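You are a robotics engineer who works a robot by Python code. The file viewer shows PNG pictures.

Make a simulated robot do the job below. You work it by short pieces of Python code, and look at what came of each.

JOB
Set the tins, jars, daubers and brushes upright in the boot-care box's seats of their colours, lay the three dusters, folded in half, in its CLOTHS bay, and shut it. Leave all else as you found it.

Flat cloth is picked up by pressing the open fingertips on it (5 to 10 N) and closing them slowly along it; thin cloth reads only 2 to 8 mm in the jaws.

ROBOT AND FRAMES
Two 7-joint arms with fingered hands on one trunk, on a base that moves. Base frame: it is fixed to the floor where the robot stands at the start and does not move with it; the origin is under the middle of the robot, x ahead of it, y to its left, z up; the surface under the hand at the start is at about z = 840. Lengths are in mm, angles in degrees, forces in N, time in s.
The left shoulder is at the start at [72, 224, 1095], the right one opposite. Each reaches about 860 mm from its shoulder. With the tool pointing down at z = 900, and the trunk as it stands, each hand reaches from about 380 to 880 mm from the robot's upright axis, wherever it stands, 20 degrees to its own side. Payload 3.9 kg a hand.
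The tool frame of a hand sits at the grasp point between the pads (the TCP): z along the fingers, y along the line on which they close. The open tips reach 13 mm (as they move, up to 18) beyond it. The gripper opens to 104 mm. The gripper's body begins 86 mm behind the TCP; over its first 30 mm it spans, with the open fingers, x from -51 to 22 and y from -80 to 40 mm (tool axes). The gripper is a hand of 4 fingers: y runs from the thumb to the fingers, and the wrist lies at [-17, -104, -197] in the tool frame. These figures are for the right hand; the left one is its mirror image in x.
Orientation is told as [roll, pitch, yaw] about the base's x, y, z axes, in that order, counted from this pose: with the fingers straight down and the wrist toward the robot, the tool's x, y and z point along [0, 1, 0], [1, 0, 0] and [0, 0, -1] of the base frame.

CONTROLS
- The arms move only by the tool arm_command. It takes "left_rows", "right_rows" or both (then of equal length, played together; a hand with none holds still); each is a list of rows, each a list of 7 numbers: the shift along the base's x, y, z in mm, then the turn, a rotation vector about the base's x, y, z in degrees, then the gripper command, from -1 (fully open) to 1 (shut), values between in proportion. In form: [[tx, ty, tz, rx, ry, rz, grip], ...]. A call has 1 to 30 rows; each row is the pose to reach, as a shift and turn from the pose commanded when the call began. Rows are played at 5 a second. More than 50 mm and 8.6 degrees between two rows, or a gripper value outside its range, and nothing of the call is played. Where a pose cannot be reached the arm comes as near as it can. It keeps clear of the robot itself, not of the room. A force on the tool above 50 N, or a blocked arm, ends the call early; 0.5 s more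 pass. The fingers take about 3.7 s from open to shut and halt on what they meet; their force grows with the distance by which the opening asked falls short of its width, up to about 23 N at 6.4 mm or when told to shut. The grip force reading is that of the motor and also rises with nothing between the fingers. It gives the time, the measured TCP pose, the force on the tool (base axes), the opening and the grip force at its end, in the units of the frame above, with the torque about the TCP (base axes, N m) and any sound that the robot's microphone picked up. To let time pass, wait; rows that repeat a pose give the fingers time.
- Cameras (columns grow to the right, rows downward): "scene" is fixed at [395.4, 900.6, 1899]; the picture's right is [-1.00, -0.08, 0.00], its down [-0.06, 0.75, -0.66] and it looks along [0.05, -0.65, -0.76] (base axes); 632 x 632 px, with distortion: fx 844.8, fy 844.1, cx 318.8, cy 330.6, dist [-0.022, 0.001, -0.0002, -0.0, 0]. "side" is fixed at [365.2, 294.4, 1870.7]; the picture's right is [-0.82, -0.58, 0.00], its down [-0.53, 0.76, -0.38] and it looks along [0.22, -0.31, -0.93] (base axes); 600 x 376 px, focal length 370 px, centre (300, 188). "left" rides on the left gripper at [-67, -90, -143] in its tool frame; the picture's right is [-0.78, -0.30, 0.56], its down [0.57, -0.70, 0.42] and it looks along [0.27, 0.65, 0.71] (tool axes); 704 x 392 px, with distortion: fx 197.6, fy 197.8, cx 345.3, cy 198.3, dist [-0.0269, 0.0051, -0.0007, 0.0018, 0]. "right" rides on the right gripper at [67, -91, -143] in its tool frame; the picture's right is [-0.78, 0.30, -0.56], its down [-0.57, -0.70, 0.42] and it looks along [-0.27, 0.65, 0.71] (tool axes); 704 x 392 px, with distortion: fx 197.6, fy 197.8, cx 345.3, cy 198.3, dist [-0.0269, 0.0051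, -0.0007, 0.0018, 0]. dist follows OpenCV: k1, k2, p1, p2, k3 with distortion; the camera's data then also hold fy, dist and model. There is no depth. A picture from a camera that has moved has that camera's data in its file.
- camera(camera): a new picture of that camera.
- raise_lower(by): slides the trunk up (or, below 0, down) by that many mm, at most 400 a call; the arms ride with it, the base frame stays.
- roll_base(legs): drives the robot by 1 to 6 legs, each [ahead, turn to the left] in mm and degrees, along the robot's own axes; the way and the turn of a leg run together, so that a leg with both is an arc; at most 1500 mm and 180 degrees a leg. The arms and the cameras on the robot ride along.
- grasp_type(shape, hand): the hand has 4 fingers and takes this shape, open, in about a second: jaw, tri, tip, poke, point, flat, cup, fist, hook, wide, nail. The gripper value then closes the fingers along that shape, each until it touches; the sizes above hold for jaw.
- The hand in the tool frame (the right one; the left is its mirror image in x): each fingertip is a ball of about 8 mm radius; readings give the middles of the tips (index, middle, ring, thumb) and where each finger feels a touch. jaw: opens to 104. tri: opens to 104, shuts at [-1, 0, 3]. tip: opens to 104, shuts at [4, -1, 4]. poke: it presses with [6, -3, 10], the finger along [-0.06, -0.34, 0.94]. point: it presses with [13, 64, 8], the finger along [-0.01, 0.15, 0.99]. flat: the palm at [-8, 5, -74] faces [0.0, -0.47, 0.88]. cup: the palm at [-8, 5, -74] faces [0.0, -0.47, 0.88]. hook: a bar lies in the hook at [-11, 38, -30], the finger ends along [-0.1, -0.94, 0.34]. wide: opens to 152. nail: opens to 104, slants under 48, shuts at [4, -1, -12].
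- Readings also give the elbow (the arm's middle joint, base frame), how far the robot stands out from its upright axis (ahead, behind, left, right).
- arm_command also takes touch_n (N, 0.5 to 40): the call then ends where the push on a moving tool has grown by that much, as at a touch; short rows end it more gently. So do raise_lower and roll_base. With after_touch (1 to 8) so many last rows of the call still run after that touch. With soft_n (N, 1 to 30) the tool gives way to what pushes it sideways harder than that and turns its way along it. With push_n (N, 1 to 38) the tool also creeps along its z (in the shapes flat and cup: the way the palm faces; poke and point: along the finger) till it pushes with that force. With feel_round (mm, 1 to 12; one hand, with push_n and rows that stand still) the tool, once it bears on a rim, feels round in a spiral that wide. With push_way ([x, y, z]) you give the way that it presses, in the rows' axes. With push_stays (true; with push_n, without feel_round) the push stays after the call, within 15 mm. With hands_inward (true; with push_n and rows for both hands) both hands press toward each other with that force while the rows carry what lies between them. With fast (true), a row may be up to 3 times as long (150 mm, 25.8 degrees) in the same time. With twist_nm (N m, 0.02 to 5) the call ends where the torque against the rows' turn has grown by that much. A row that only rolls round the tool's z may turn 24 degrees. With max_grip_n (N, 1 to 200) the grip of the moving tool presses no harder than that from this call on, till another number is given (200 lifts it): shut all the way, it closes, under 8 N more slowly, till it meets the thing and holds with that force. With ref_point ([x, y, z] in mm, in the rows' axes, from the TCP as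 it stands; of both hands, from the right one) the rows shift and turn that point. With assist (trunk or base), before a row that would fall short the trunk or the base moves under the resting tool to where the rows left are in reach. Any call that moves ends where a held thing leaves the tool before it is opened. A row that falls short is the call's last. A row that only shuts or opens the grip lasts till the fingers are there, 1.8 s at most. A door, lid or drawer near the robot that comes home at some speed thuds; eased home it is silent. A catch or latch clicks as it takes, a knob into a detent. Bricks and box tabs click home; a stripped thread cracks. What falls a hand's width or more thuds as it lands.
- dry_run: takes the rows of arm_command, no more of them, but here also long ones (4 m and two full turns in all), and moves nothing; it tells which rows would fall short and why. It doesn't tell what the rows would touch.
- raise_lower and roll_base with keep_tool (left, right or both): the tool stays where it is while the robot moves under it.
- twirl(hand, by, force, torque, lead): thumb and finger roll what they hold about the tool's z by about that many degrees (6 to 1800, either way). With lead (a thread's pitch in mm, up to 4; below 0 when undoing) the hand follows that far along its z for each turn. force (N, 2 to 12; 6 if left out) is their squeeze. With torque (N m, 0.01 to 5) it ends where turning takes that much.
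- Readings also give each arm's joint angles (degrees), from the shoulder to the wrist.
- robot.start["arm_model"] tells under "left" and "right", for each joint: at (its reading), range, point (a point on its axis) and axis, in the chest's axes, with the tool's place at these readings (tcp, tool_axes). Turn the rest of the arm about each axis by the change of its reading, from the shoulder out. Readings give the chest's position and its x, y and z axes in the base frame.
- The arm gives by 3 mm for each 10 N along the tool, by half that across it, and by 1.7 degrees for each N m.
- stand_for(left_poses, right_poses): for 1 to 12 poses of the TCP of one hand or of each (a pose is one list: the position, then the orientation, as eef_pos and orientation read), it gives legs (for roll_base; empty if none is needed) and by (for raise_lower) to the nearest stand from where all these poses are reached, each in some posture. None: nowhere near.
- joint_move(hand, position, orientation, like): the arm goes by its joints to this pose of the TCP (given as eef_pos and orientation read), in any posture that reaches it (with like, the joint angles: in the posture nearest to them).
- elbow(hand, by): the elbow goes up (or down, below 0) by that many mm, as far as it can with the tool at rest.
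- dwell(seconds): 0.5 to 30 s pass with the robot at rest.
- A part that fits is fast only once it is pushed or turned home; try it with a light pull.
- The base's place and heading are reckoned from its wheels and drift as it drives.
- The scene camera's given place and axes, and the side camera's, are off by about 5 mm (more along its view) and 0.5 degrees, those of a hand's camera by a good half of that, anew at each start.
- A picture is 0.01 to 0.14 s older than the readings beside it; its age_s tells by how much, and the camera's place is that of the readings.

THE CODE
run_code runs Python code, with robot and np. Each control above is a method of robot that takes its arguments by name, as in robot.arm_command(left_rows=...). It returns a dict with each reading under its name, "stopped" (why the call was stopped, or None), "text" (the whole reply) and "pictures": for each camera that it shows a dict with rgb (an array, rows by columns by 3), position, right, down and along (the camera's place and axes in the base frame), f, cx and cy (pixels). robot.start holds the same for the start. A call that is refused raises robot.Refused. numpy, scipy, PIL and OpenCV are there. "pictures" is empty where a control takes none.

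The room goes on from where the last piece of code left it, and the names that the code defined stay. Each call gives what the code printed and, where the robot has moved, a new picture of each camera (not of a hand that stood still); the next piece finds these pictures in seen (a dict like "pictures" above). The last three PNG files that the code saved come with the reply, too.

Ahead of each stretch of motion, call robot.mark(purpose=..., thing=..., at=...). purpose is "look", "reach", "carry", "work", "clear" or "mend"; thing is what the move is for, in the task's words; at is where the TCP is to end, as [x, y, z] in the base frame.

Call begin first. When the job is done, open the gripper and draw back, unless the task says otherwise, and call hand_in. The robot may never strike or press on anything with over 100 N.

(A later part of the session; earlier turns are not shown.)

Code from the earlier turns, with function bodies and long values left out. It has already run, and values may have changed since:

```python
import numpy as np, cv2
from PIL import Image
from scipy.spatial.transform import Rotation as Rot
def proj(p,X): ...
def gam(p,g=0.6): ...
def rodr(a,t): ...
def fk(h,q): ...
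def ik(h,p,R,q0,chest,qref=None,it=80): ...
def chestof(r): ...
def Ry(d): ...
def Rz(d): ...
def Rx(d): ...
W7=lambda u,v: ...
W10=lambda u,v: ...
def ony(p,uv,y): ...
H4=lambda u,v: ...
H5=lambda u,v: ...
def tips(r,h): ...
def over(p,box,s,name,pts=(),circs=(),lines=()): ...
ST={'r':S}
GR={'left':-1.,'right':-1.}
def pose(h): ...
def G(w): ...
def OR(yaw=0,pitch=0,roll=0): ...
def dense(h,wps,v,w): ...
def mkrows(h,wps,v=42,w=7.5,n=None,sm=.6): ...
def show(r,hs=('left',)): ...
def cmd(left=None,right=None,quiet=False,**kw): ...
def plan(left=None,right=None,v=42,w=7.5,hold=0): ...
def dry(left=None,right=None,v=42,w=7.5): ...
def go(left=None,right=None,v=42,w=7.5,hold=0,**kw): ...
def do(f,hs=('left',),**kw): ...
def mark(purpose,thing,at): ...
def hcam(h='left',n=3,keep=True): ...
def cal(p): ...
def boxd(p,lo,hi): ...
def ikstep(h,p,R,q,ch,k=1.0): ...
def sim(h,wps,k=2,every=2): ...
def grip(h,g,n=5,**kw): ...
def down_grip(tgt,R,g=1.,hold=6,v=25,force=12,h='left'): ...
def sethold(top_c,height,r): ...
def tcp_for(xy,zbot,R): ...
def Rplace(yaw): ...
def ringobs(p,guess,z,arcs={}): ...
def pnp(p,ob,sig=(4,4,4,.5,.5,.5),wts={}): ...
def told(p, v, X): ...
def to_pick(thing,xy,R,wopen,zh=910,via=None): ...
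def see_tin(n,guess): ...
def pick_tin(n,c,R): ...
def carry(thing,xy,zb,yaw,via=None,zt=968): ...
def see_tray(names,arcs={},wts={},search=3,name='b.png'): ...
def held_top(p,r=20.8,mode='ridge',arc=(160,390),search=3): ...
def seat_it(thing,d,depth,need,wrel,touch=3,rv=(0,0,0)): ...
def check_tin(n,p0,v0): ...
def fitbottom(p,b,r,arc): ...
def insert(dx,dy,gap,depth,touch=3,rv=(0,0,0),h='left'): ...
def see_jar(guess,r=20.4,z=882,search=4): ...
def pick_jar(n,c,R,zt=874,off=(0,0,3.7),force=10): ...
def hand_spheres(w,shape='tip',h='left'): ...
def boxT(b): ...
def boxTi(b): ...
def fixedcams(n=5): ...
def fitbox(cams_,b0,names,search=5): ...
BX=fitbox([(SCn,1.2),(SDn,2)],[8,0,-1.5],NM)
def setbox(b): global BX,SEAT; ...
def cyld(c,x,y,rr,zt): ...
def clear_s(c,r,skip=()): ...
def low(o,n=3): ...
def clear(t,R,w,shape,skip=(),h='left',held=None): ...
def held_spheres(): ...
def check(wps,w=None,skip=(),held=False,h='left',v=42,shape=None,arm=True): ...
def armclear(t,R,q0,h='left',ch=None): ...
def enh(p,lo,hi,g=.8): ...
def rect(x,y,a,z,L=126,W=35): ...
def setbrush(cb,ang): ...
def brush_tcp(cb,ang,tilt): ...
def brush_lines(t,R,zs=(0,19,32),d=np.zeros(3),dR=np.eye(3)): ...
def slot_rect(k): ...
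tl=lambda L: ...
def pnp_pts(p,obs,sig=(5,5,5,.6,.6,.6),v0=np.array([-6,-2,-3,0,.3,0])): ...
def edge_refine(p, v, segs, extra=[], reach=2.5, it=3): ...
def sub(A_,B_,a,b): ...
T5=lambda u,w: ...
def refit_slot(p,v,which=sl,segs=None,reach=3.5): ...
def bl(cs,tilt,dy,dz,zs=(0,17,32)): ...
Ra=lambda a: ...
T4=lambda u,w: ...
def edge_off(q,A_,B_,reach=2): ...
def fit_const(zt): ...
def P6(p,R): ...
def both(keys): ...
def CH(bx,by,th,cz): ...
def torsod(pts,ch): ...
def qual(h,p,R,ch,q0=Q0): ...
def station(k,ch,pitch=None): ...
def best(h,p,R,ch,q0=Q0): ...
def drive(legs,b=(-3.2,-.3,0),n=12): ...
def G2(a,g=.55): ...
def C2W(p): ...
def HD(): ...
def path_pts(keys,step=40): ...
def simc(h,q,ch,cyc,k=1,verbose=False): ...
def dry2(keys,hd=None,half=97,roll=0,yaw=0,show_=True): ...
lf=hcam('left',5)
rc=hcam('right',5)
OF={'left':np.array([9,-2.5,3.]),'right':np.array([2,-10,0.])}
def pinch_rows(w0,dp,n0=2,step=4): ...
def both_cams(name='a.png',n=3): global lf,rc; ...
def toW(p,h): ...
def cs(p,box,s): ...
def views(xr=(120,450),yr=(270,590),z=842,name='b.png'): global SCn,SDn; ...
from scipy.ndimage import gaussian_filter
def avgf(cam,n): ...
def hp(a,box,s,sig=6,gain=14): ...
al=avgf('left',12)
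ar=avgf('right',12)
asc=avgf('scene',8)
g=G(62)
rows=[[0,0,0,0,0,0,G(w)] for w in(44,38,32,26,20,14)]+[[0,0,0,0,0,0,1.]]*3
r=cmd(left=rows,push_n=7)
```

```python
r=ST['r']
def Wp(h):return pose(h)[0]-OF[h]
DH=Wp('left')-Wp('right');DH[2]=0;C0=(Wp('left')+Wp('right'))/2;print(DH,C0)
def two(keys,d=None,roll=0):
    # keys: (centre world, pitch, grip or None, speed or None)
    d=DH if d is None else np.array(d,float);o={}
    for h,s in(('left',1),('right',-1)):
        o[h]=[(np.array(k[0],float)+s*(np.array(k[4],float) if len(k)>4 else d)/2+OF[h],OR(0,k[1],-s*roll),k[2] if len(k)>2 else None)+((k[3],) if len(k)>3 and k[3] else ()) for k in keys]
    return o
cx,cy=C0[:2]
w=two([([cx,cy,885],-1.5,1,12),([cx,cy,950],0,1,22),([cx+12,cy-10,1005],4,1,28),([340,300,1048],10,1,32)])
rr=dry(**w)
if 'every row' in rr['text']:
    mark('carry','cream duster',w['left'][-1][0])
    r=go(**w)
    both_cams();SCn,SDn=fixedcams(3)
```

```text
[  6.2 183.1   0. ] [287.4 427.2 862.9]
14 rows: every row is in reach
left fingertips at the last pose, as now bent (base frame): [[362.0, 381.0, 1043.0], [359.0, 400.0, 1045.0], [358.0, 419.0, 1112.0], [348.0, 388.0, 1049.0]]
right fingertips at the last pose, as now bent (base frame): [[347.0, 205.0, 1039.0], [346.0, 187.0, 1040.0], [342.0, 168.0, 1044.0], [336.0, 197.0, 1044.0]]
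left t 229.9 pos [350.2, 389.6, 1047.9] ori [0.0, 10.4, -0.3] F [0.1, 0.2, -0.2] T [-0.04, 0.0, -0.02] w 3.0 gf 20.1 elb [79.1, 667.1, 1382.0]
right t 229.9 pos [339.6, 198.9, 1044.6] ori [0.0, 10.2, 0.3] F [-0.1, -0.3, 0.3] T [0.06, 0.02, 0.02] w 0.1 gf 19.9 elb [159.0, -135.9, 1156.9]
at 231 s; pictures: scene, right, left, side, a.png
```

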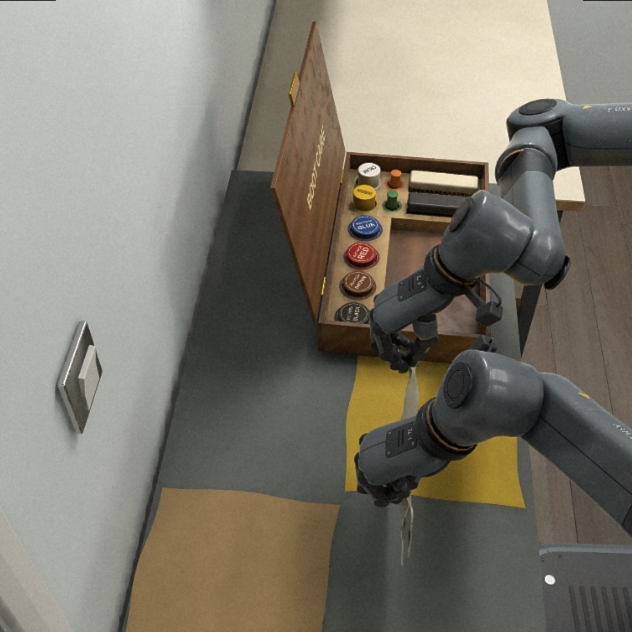

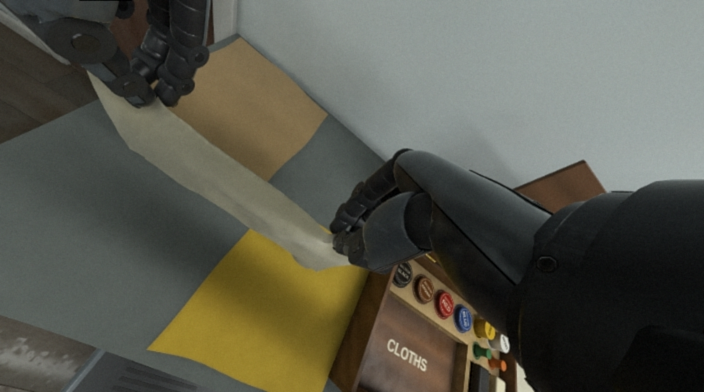

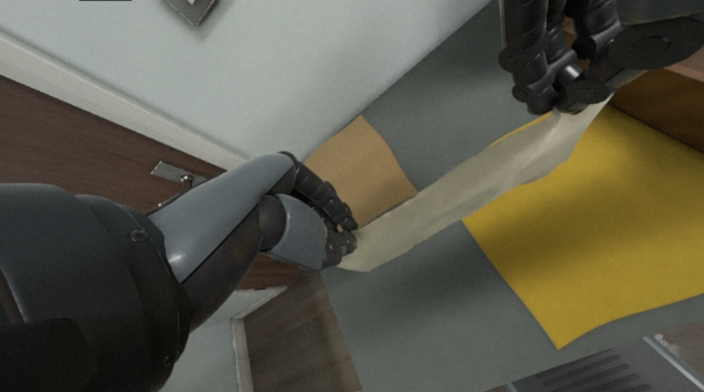

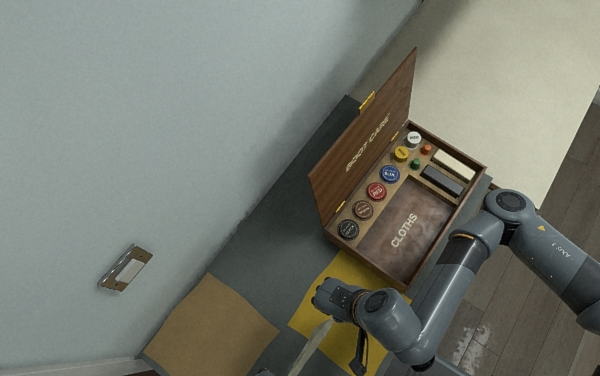

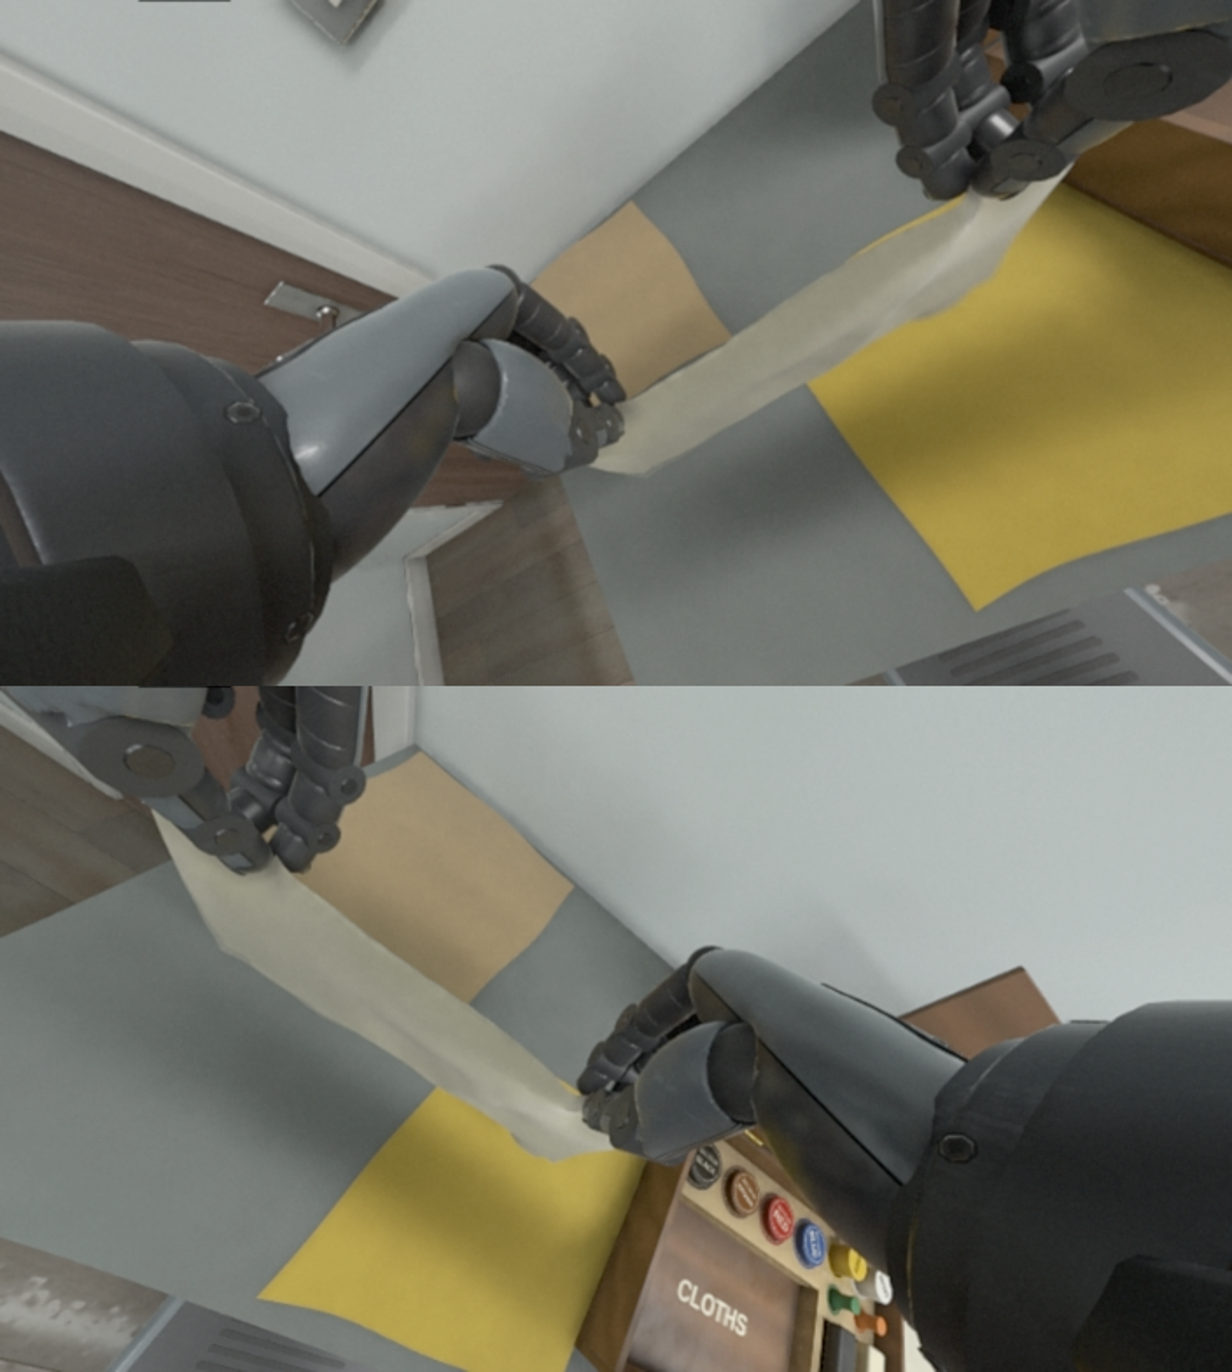

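```python
SCn,SDn=fixedcams(6)
cl=Wp('left');crr=Wp('right');print(cl,crr)
ye=cl[1]+32
L=[[[cl[0]-25,ye,z],[cl[0]-15,ye,z]] for z in range(890,1051,20)]
over(gam(SCn,.8),(360,440,460,590),7,'a.png',lines=L)
cs(rc,(60,40,400,290),3.6).save('b.png');cs(lf,(310,60,650,290),3.6).save('c.png')
for z in(890,910,930,950):print(z,proj(SCn,np.array([cl[0]-4,ye,z])))
```

```text
[ 341.2  392.1 1044.9] [ 337.6  208.9 1047.6]
890 [396.8 569.8]
910 [397.9 562.8]
930 [399.  555.5]
950 [400.2 548.1]
at 231 s; pictures: a.png, b.png, c.png
```

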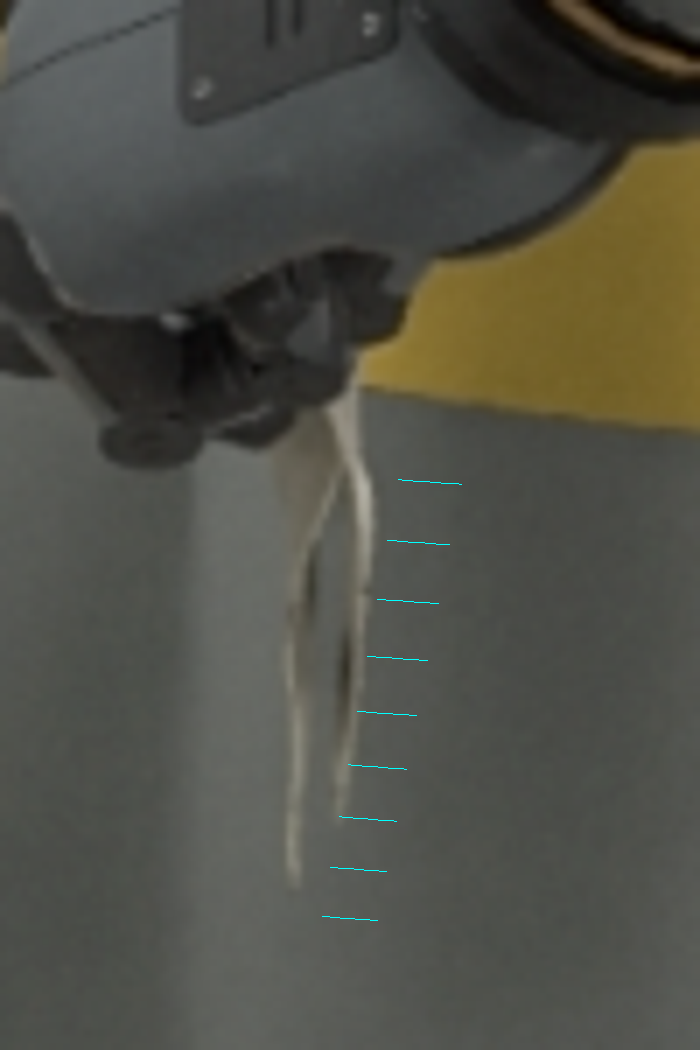

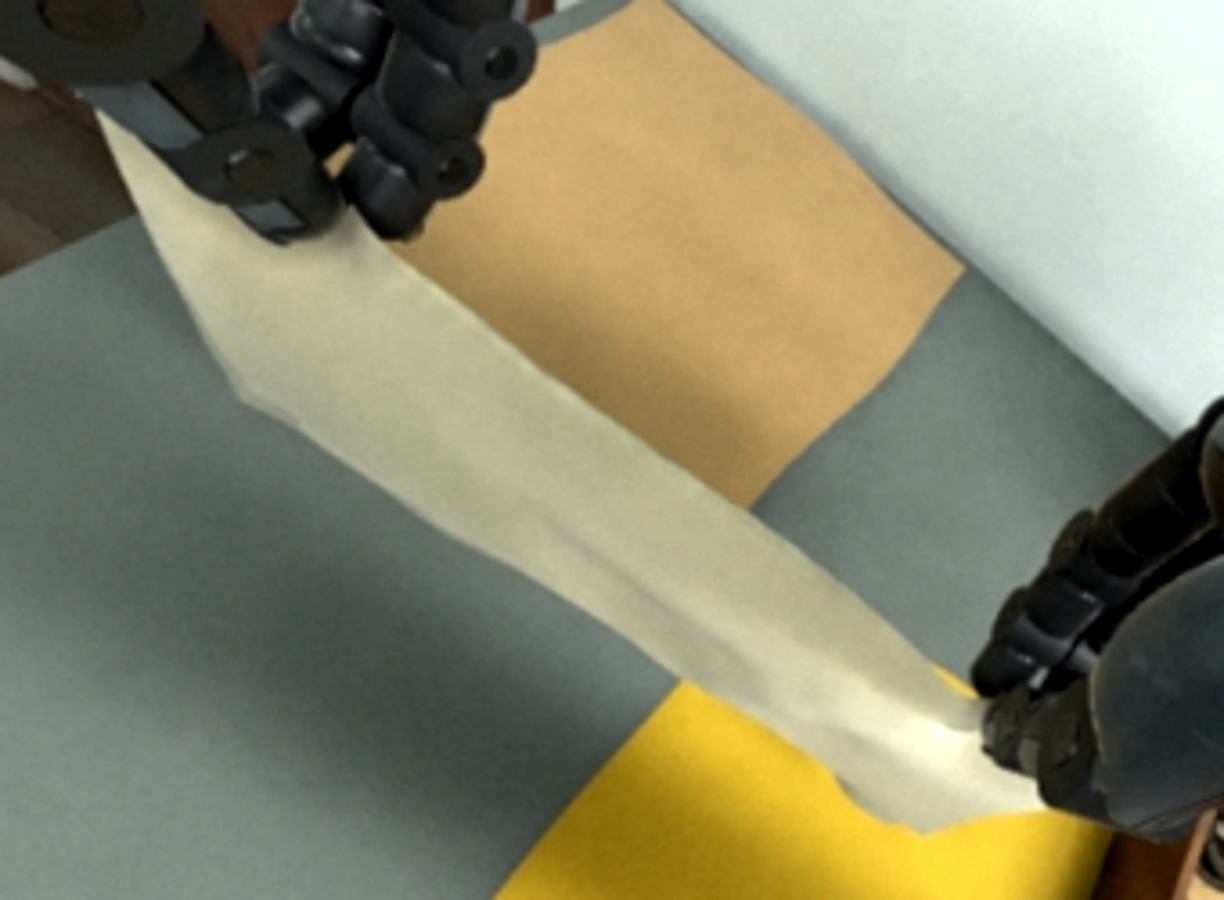

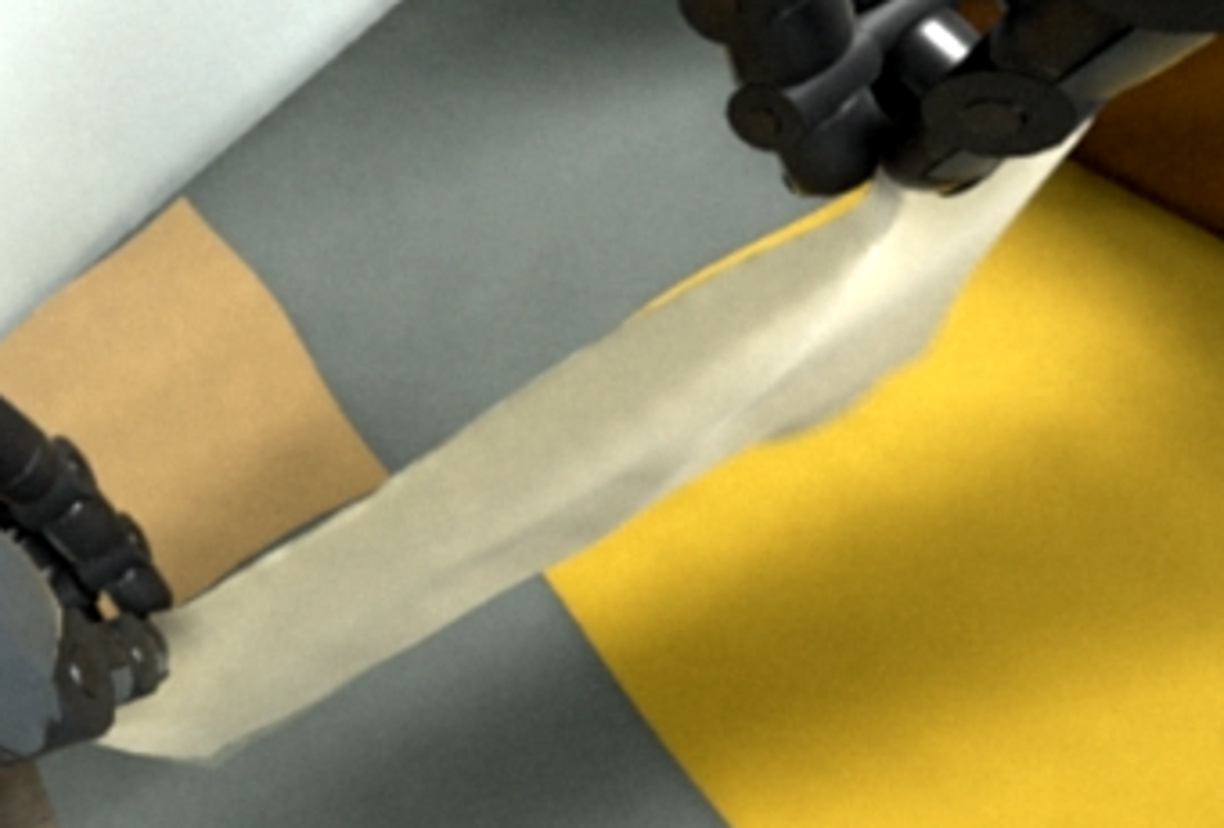

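```python
def chk2(w,width=None,v=42):
    o=plan(w['left'],w['right'],v);res={}
    for h,rows in o.items():
        p0,R0_=pose(h);worst={};prev=np.zeros(7);prev[6]=GR[h]
        for i,row in enumerate(rows):
            for f in(.5,1):
                x=prev*(1-f)+row*f;R=Rot.from_rotvec(x[3:6],degrees=True).as_matrix()@R0_
                Sx=hand_spheres(width if width is not None else 52*(1-x[6]),ST['r'][h+'_shape'],h)
                for k,val in clear_s(p0+x[:3]-OF[h]+Sx[:,:3]@R.T,Sx[:,3]).items():
                    if val<worst.get(k,(1e9,))[0]:worst[k]=(val,i)
            prev=row
        res[h]=low(worst,4)
    r=robot.dry_run(**{h+'_rows':x.round(3).tolist() for h,x in o.items()});ok='every row' in r['text']
    print(len(rows),'rows',res,r['text'].split('\n')[0]);return ok,min(v_[0] for h in res for v_ in res[h].values())
def poseclear(c,pt,wd):
    o={}
    for h,s in(('left',1),('right',-1)):
        Sx=hand_spheres(wd,ST['r'][h+'_shape'],h);o[h]=low(clear_s(np.array(c)+s*DH/2+Sx[:,:3]@OR(0,pt).T,Sx[:,3]),3)
    return o
for c,pt in(([350,-117,882],0),([350,-117,882],-8),([345,-117,878],-8),([352,-117,886],-5),([340,-117,882],10)):print(c,pt,poseclear(c,pt,18))
w=two([([345,150,1070],10),([335,0,1072],11),([290,-100,1068],13),([232,-114,1045],14,None,25)])
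ok,m=chk2(w,v=36)
if ok and m>25:
    mark('carry','cream duster',w['left'][-1][0])
    r=go(**w,v=36,hold=1)
    both_cams();SCn,SDn=fixedcams(4)
    print(r['left_joint angles'],r['right_joint angles'],r['chest position'])
```

```text
[350, -117, 882] 0 {'left': {'tray': -4.0, 't4': 5.0, 'leftw': 11.2}, 'right': {'tray': -4.1, 't1': 4.0, 'tray2': 12.1}}
[350, -117, 882] -8 {'left': {'tray': -1.7, 't4': 8.5, 'leftw': 11.7}, 'right': {'tray': -1.7, 't1': 7.3, 'tray2': 12.8}}
[345, -117, 878] -8 {'left': {'tray': -2.1, 't4': 11.1, 'leftw': 11.4}, 'right': {'tray': -3.4, 't1': 9.8, 'tray2': 11.7}}
[352, -117, 886] -5 {'left': {'tray': 1.4, 't4': 7.4, 'leftw': 12.4}, 'right': {'tray': 1.4, 't1': 6.3, 'tray2': 14.0}}
[340, -117, 882] 10 {'left': {'tray': 1.2, 't4': 8.9, 'leftw': 11.3}, 'right': {'tray': 0.1, 't1': 7.8, 'tray2': 11.2}}
17 rows {'left': {'front': (124.3, 16), 'leftw': (129.3, 16), 'lid': (135.1, 9), 't4': (185.7, 11)}, 'right': {'lid': (121.1, 5), 'front': (124.5, 16), 'leftw': (142.5, 4), 'tray2': (158.1, 16)}} every row is in reach
left t 235.5 pos [244.4, -25.3, 1048.6] ori [0.1, 13.9, 0.3] F [0.3, -1.0, -0.3] T [-0.03, 0.03, -0.02] w 3.0 gf 20.1 elb [178.2, 329.0, 1363.9]
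right t 235.5 pos [230.9, -215.5, 1041.9] ori [-0.2, 13.8, -0.3] F [0.0, 0.8, 0.4] T [0.07, 0.01, 0.02] w 0.1 gf 20.6 elb [-167.9, -266.8, 1191.9]
[111.9, 3.8, -90.2, 91.6, 83.5, -74.4, 110.5] [-36.9, 66.6, 36.3, 133.5, 69.7, -79.0, 21.3] [-161.6, 221.6, 1267.2]
at 237 s; pictures: scene, right, left, side, a.png
```

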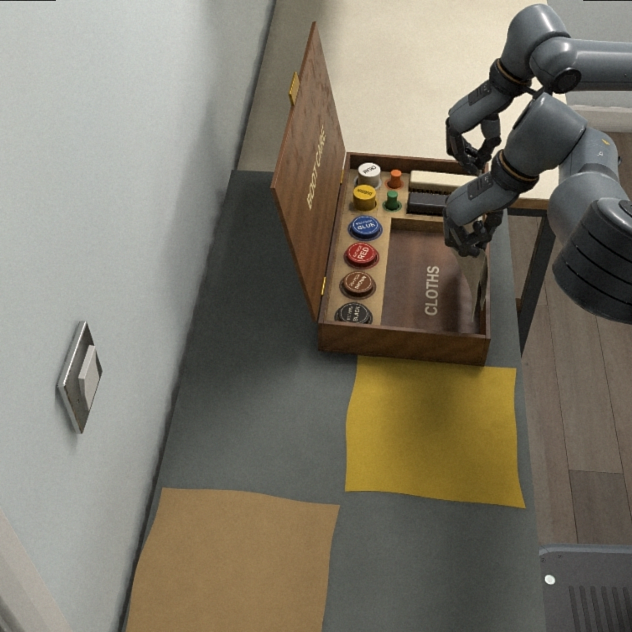

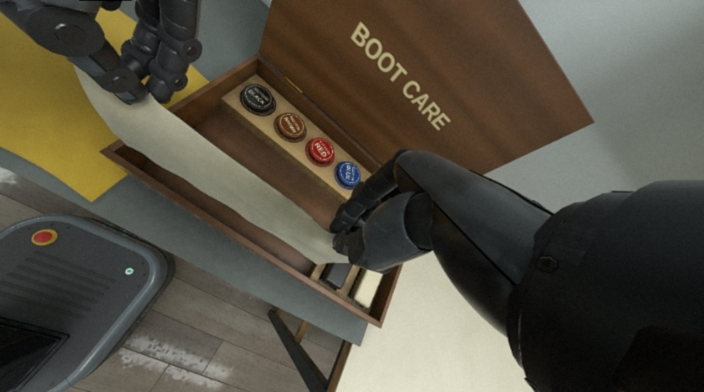

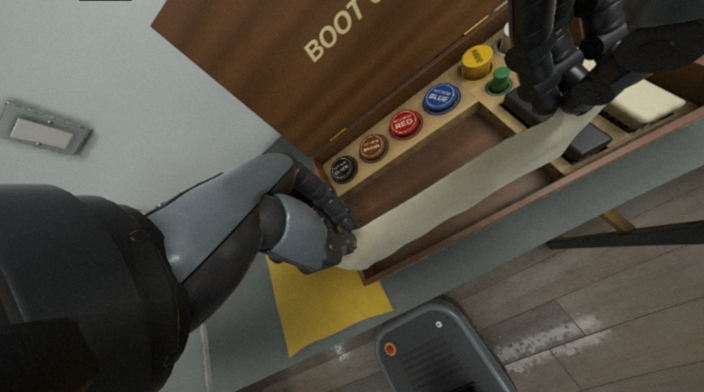

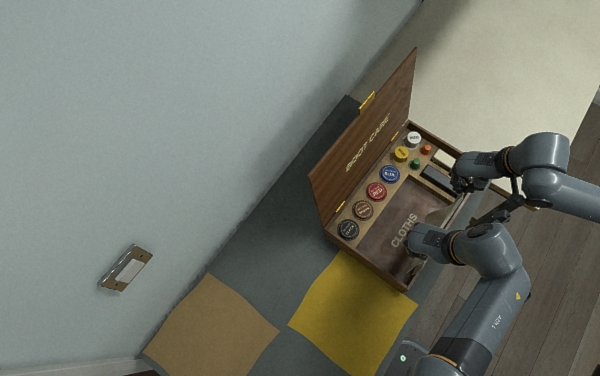

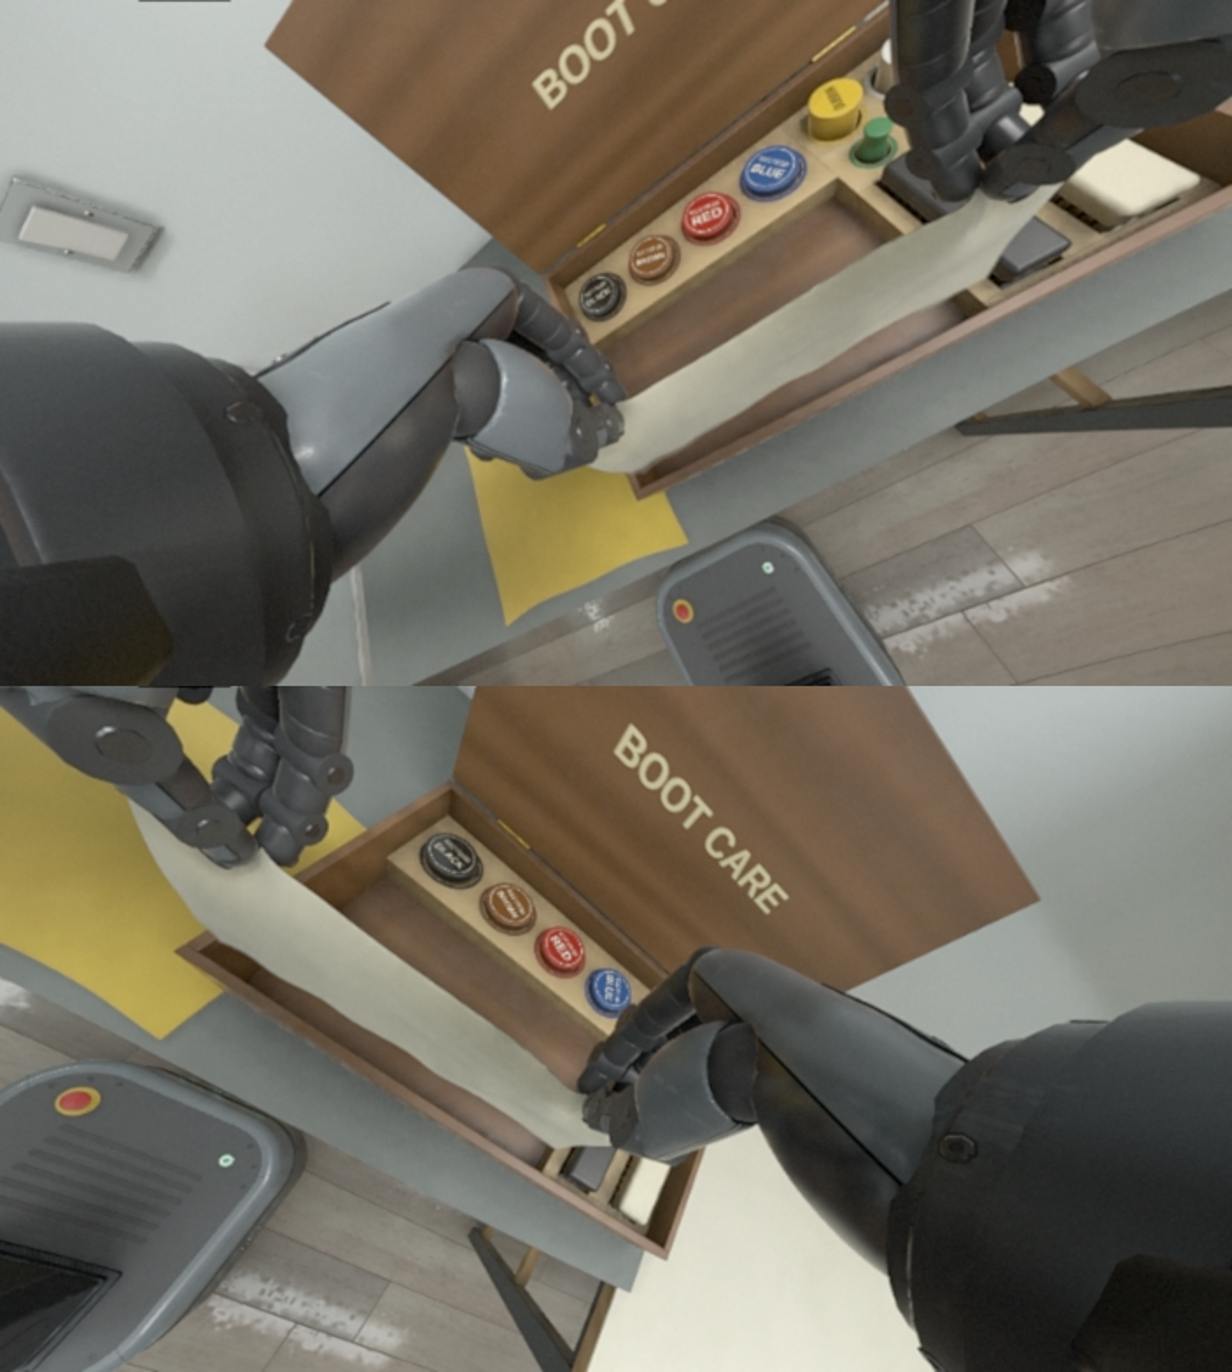

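```python
def boxlines():
    T_=boxT(BX)
    return [T_(np.array(a,float)) for a in([[188,-403,910],[453,-403,910],[453,32,910],[188,32,910],[188,-403,910]],[[196,-267,873.6],[357,-267,873.6],[357,24,873.6]],[[196,-267,848],[357,-267,848],[357,24,848],[196,24,848]])]
tp=[t_ for h in OF for t_ in tips(ST['r'],h)-OF[h]]
a=over(gam(SCn,.7),(400,100,540,340),5,None,pts=tp,lines=boxlines());b=over(gam(SDn,.7),(370,140,510,300),7.5,None,pts=tp,lines=boxlines())
Image.fromarray(np.hstack([np.array(a),np.array(b)])).save('a.png')
over(gam(toW(lf,'left'),.7),(290,20,704,310),3.2,'b.png',lines=boxlines(),pts=tips(ST['r'],'right')-OF['right'])
over(gam(toW(rc,'right'),.7),(60,20,440,340),3.2,'c.png',lines=boxlines(),pts=tips(ST['r'],'left')-OF['left'])
```

```text
at 237 s; pictures: a.png, b.png, c.png
```

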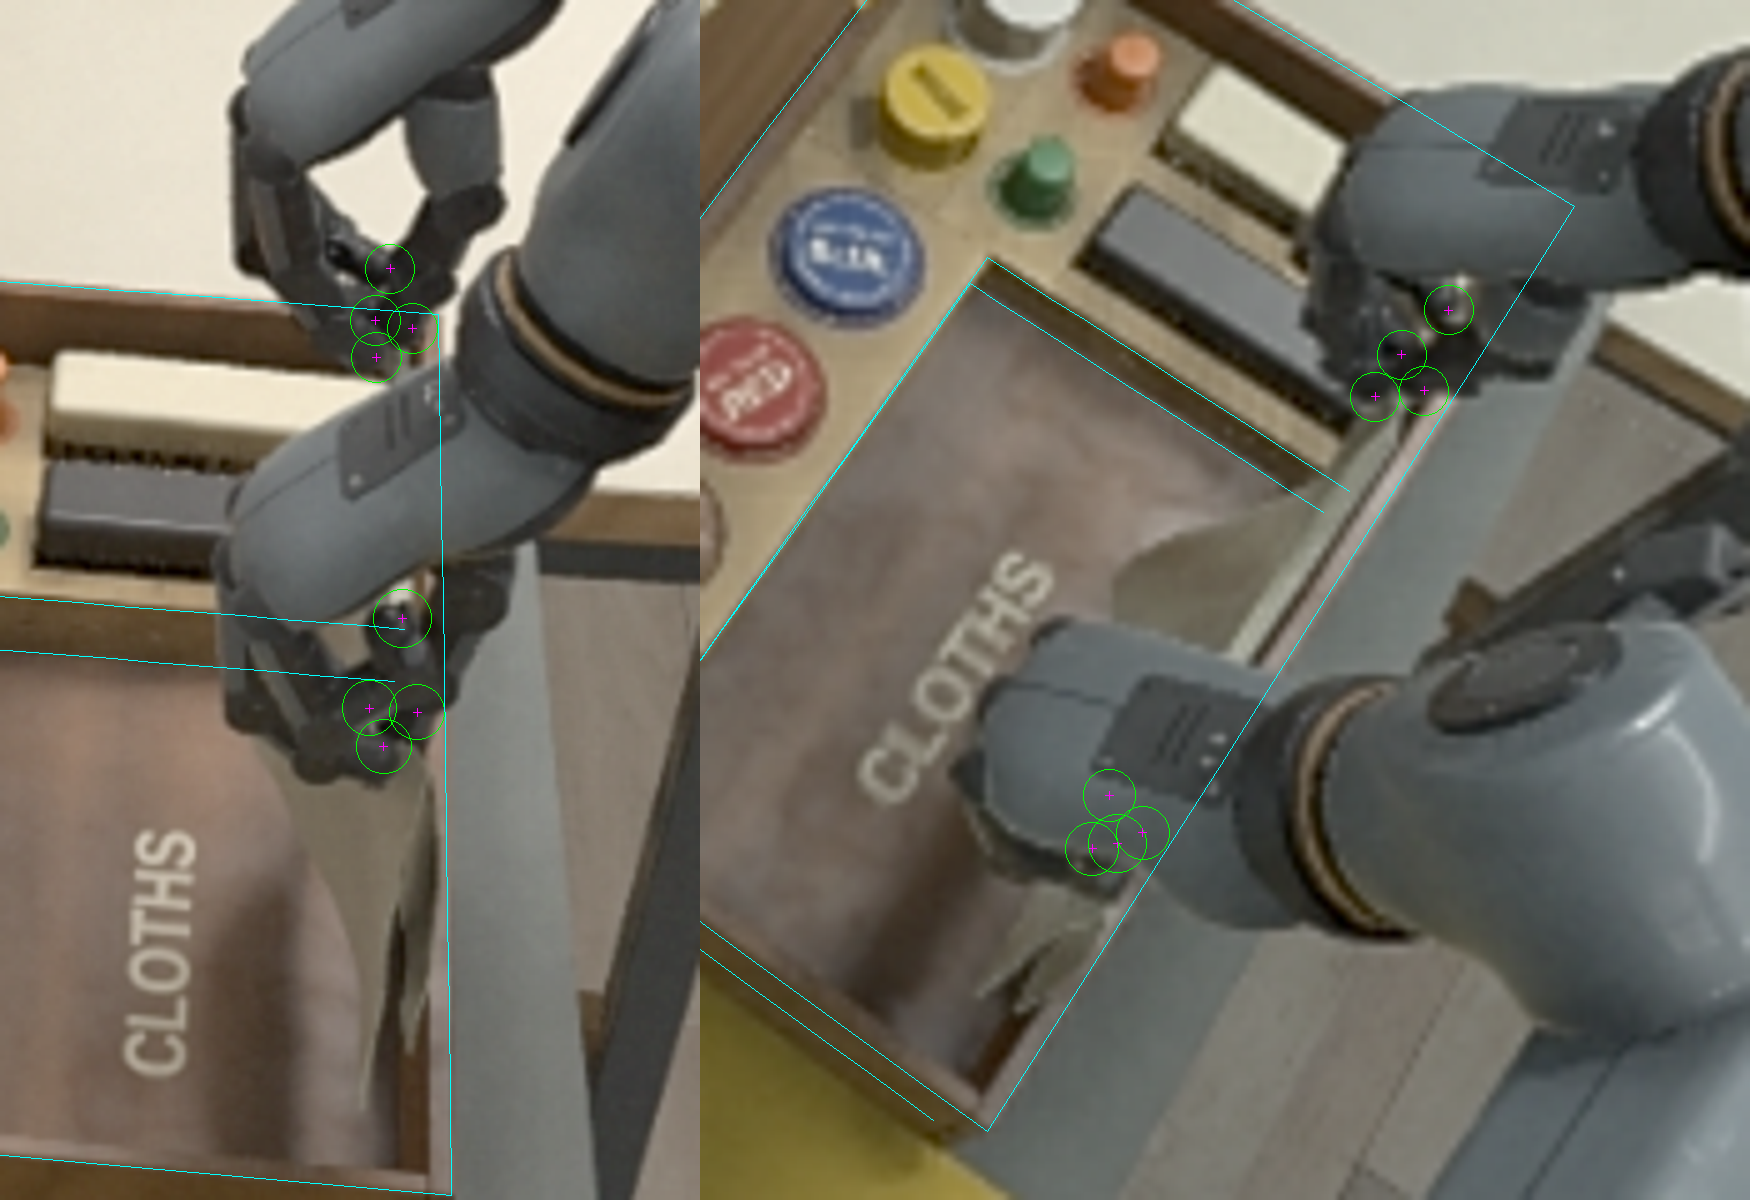

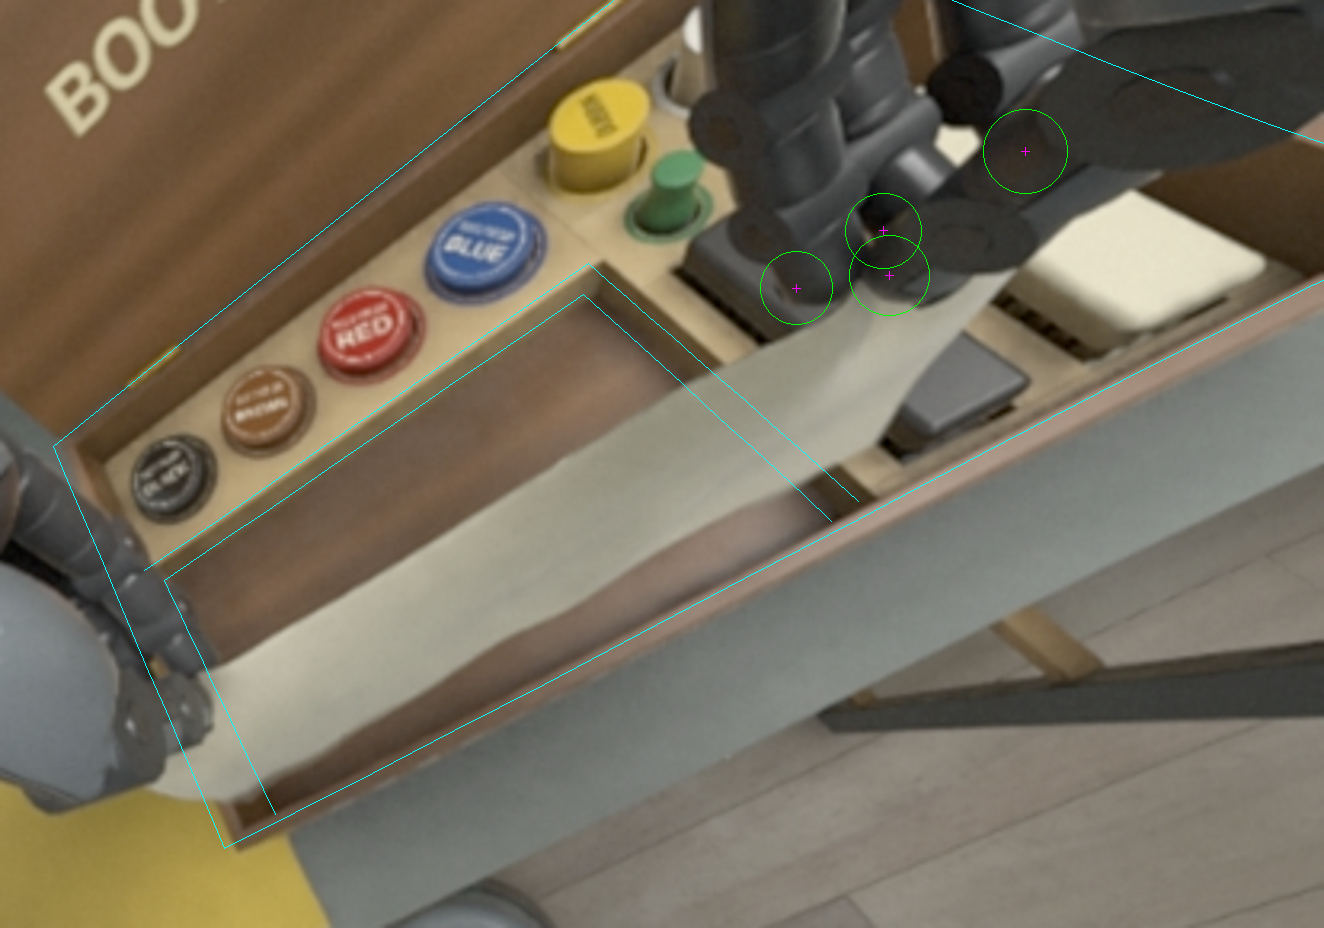

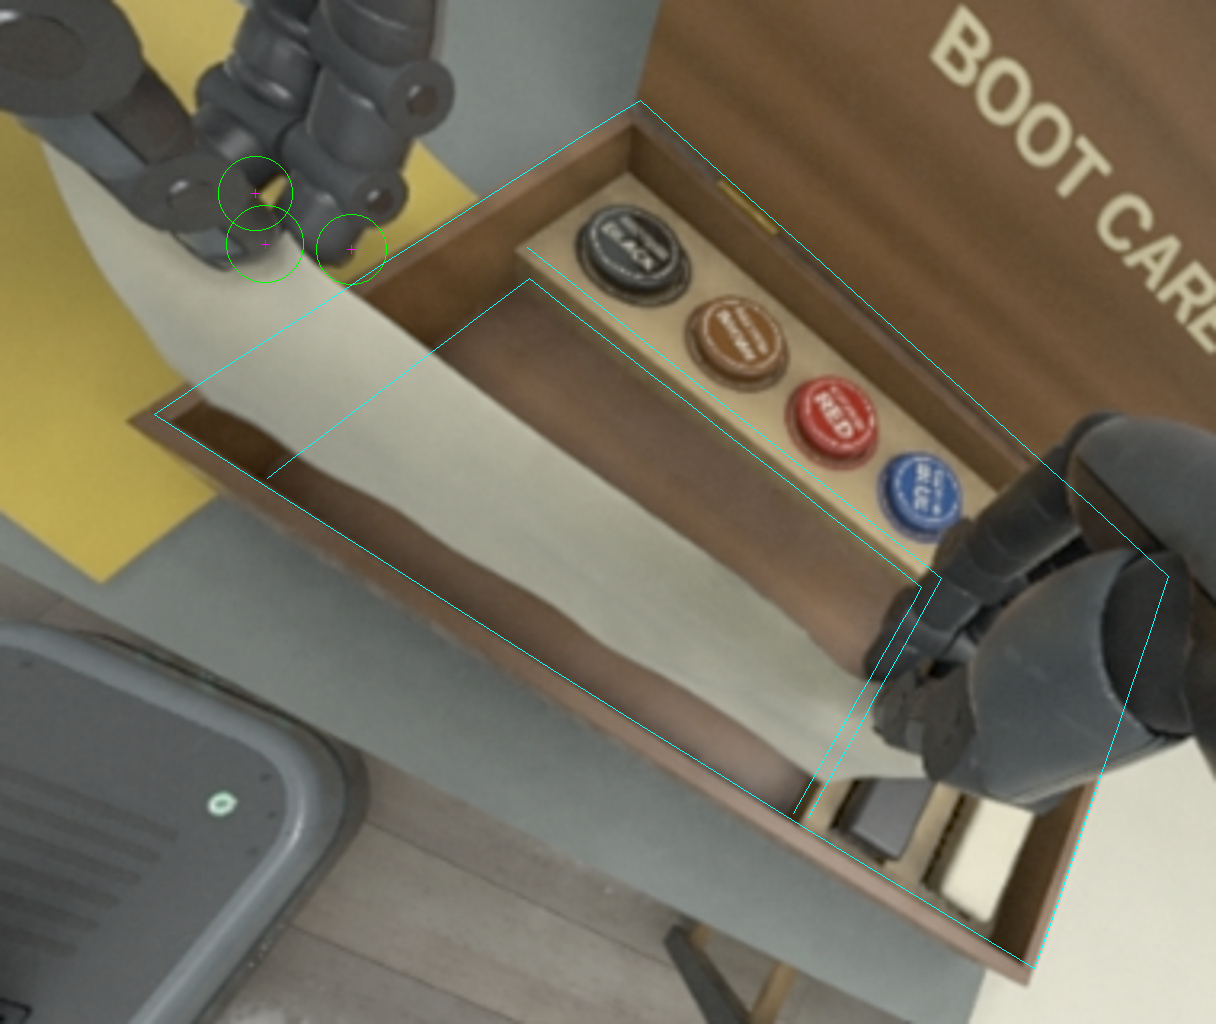

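```python
OFT={'left':np.array([9,-2.5,3.]),'right':np.array([2,-10,-3.])}   # at the dusters
OFB={'left':np.array([6,-5,3.]),'right':np.array([-1,-8,-3.])}     # at the bay
OF=dict(OFB)
DH=Wp('left')-Wp('right');DH[2]=0;print(DH,(Wp('left')+Wp('right'))/2)
DH=np.array([7,180.,0])
lay=[([231,-114,1018],14,None,14),([223,-114,1002],14,None,12),([225,-114,990],13,None,12),([262,-115,953],9,None,16),([300,-116,918],4,None,16),([330,-117,894],0,None,13),([349,-118,884],-3,None,9)]
w=two(lay);ok,m=chk2(w)
print(poseclear([346,-118,890],-3,20))
if ok and m>2:
    mark('carry','cream duster',w['left'][-1][0])
    r=go(**w)
    both_cams();SCn,SDn=fixedcams(4)
    over(gam(SCn,.7),(330,130,530,370),5,'b.png',lines=boxlines())
```

```text
[  6.5 187.2   0. ] [ 235.2 -113.9 1045.2]
19 rows {'left': {'tray': (4.0, 18), 'leftw': (14.2, 18), 't4': (14.6, 18), 't3': (29.3, 18)}, 'right': {'tray': (3.5, 18), 'tray2': (12.9, 18), 't1': (14.0, 18), 't2': (30.9, 18)}} every row is in reach
{'left': {'tray': 5.3, 't4': 13.0, 'leftw': 16.2}, 'right': {'tray': 5.2, 't1': 12.4, 'tray2': 16.0}}
left t 240.9 pos [359.0, -33.4, 886.2] ori [0.0, -3.0, 0.0] F [-0.2, 0.1, -0.1] T [-0.02, -0.04, 0.0] w 3.1 gf 19.9 elb [158.0, 301.9, 1198.0]
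right t 240.9 pos [344.3, -216.4, 881.3] ori [0.2, -2.7, 0.2] F [-0.5, -0.7, 0.5] T [0.08, -0.01, 0.05] w 0.0 gf 20.0 elb [-118.0, -240.8, 1113.1]
at 241 s; pictures: scene, right, left, side, a.png, b.png
```

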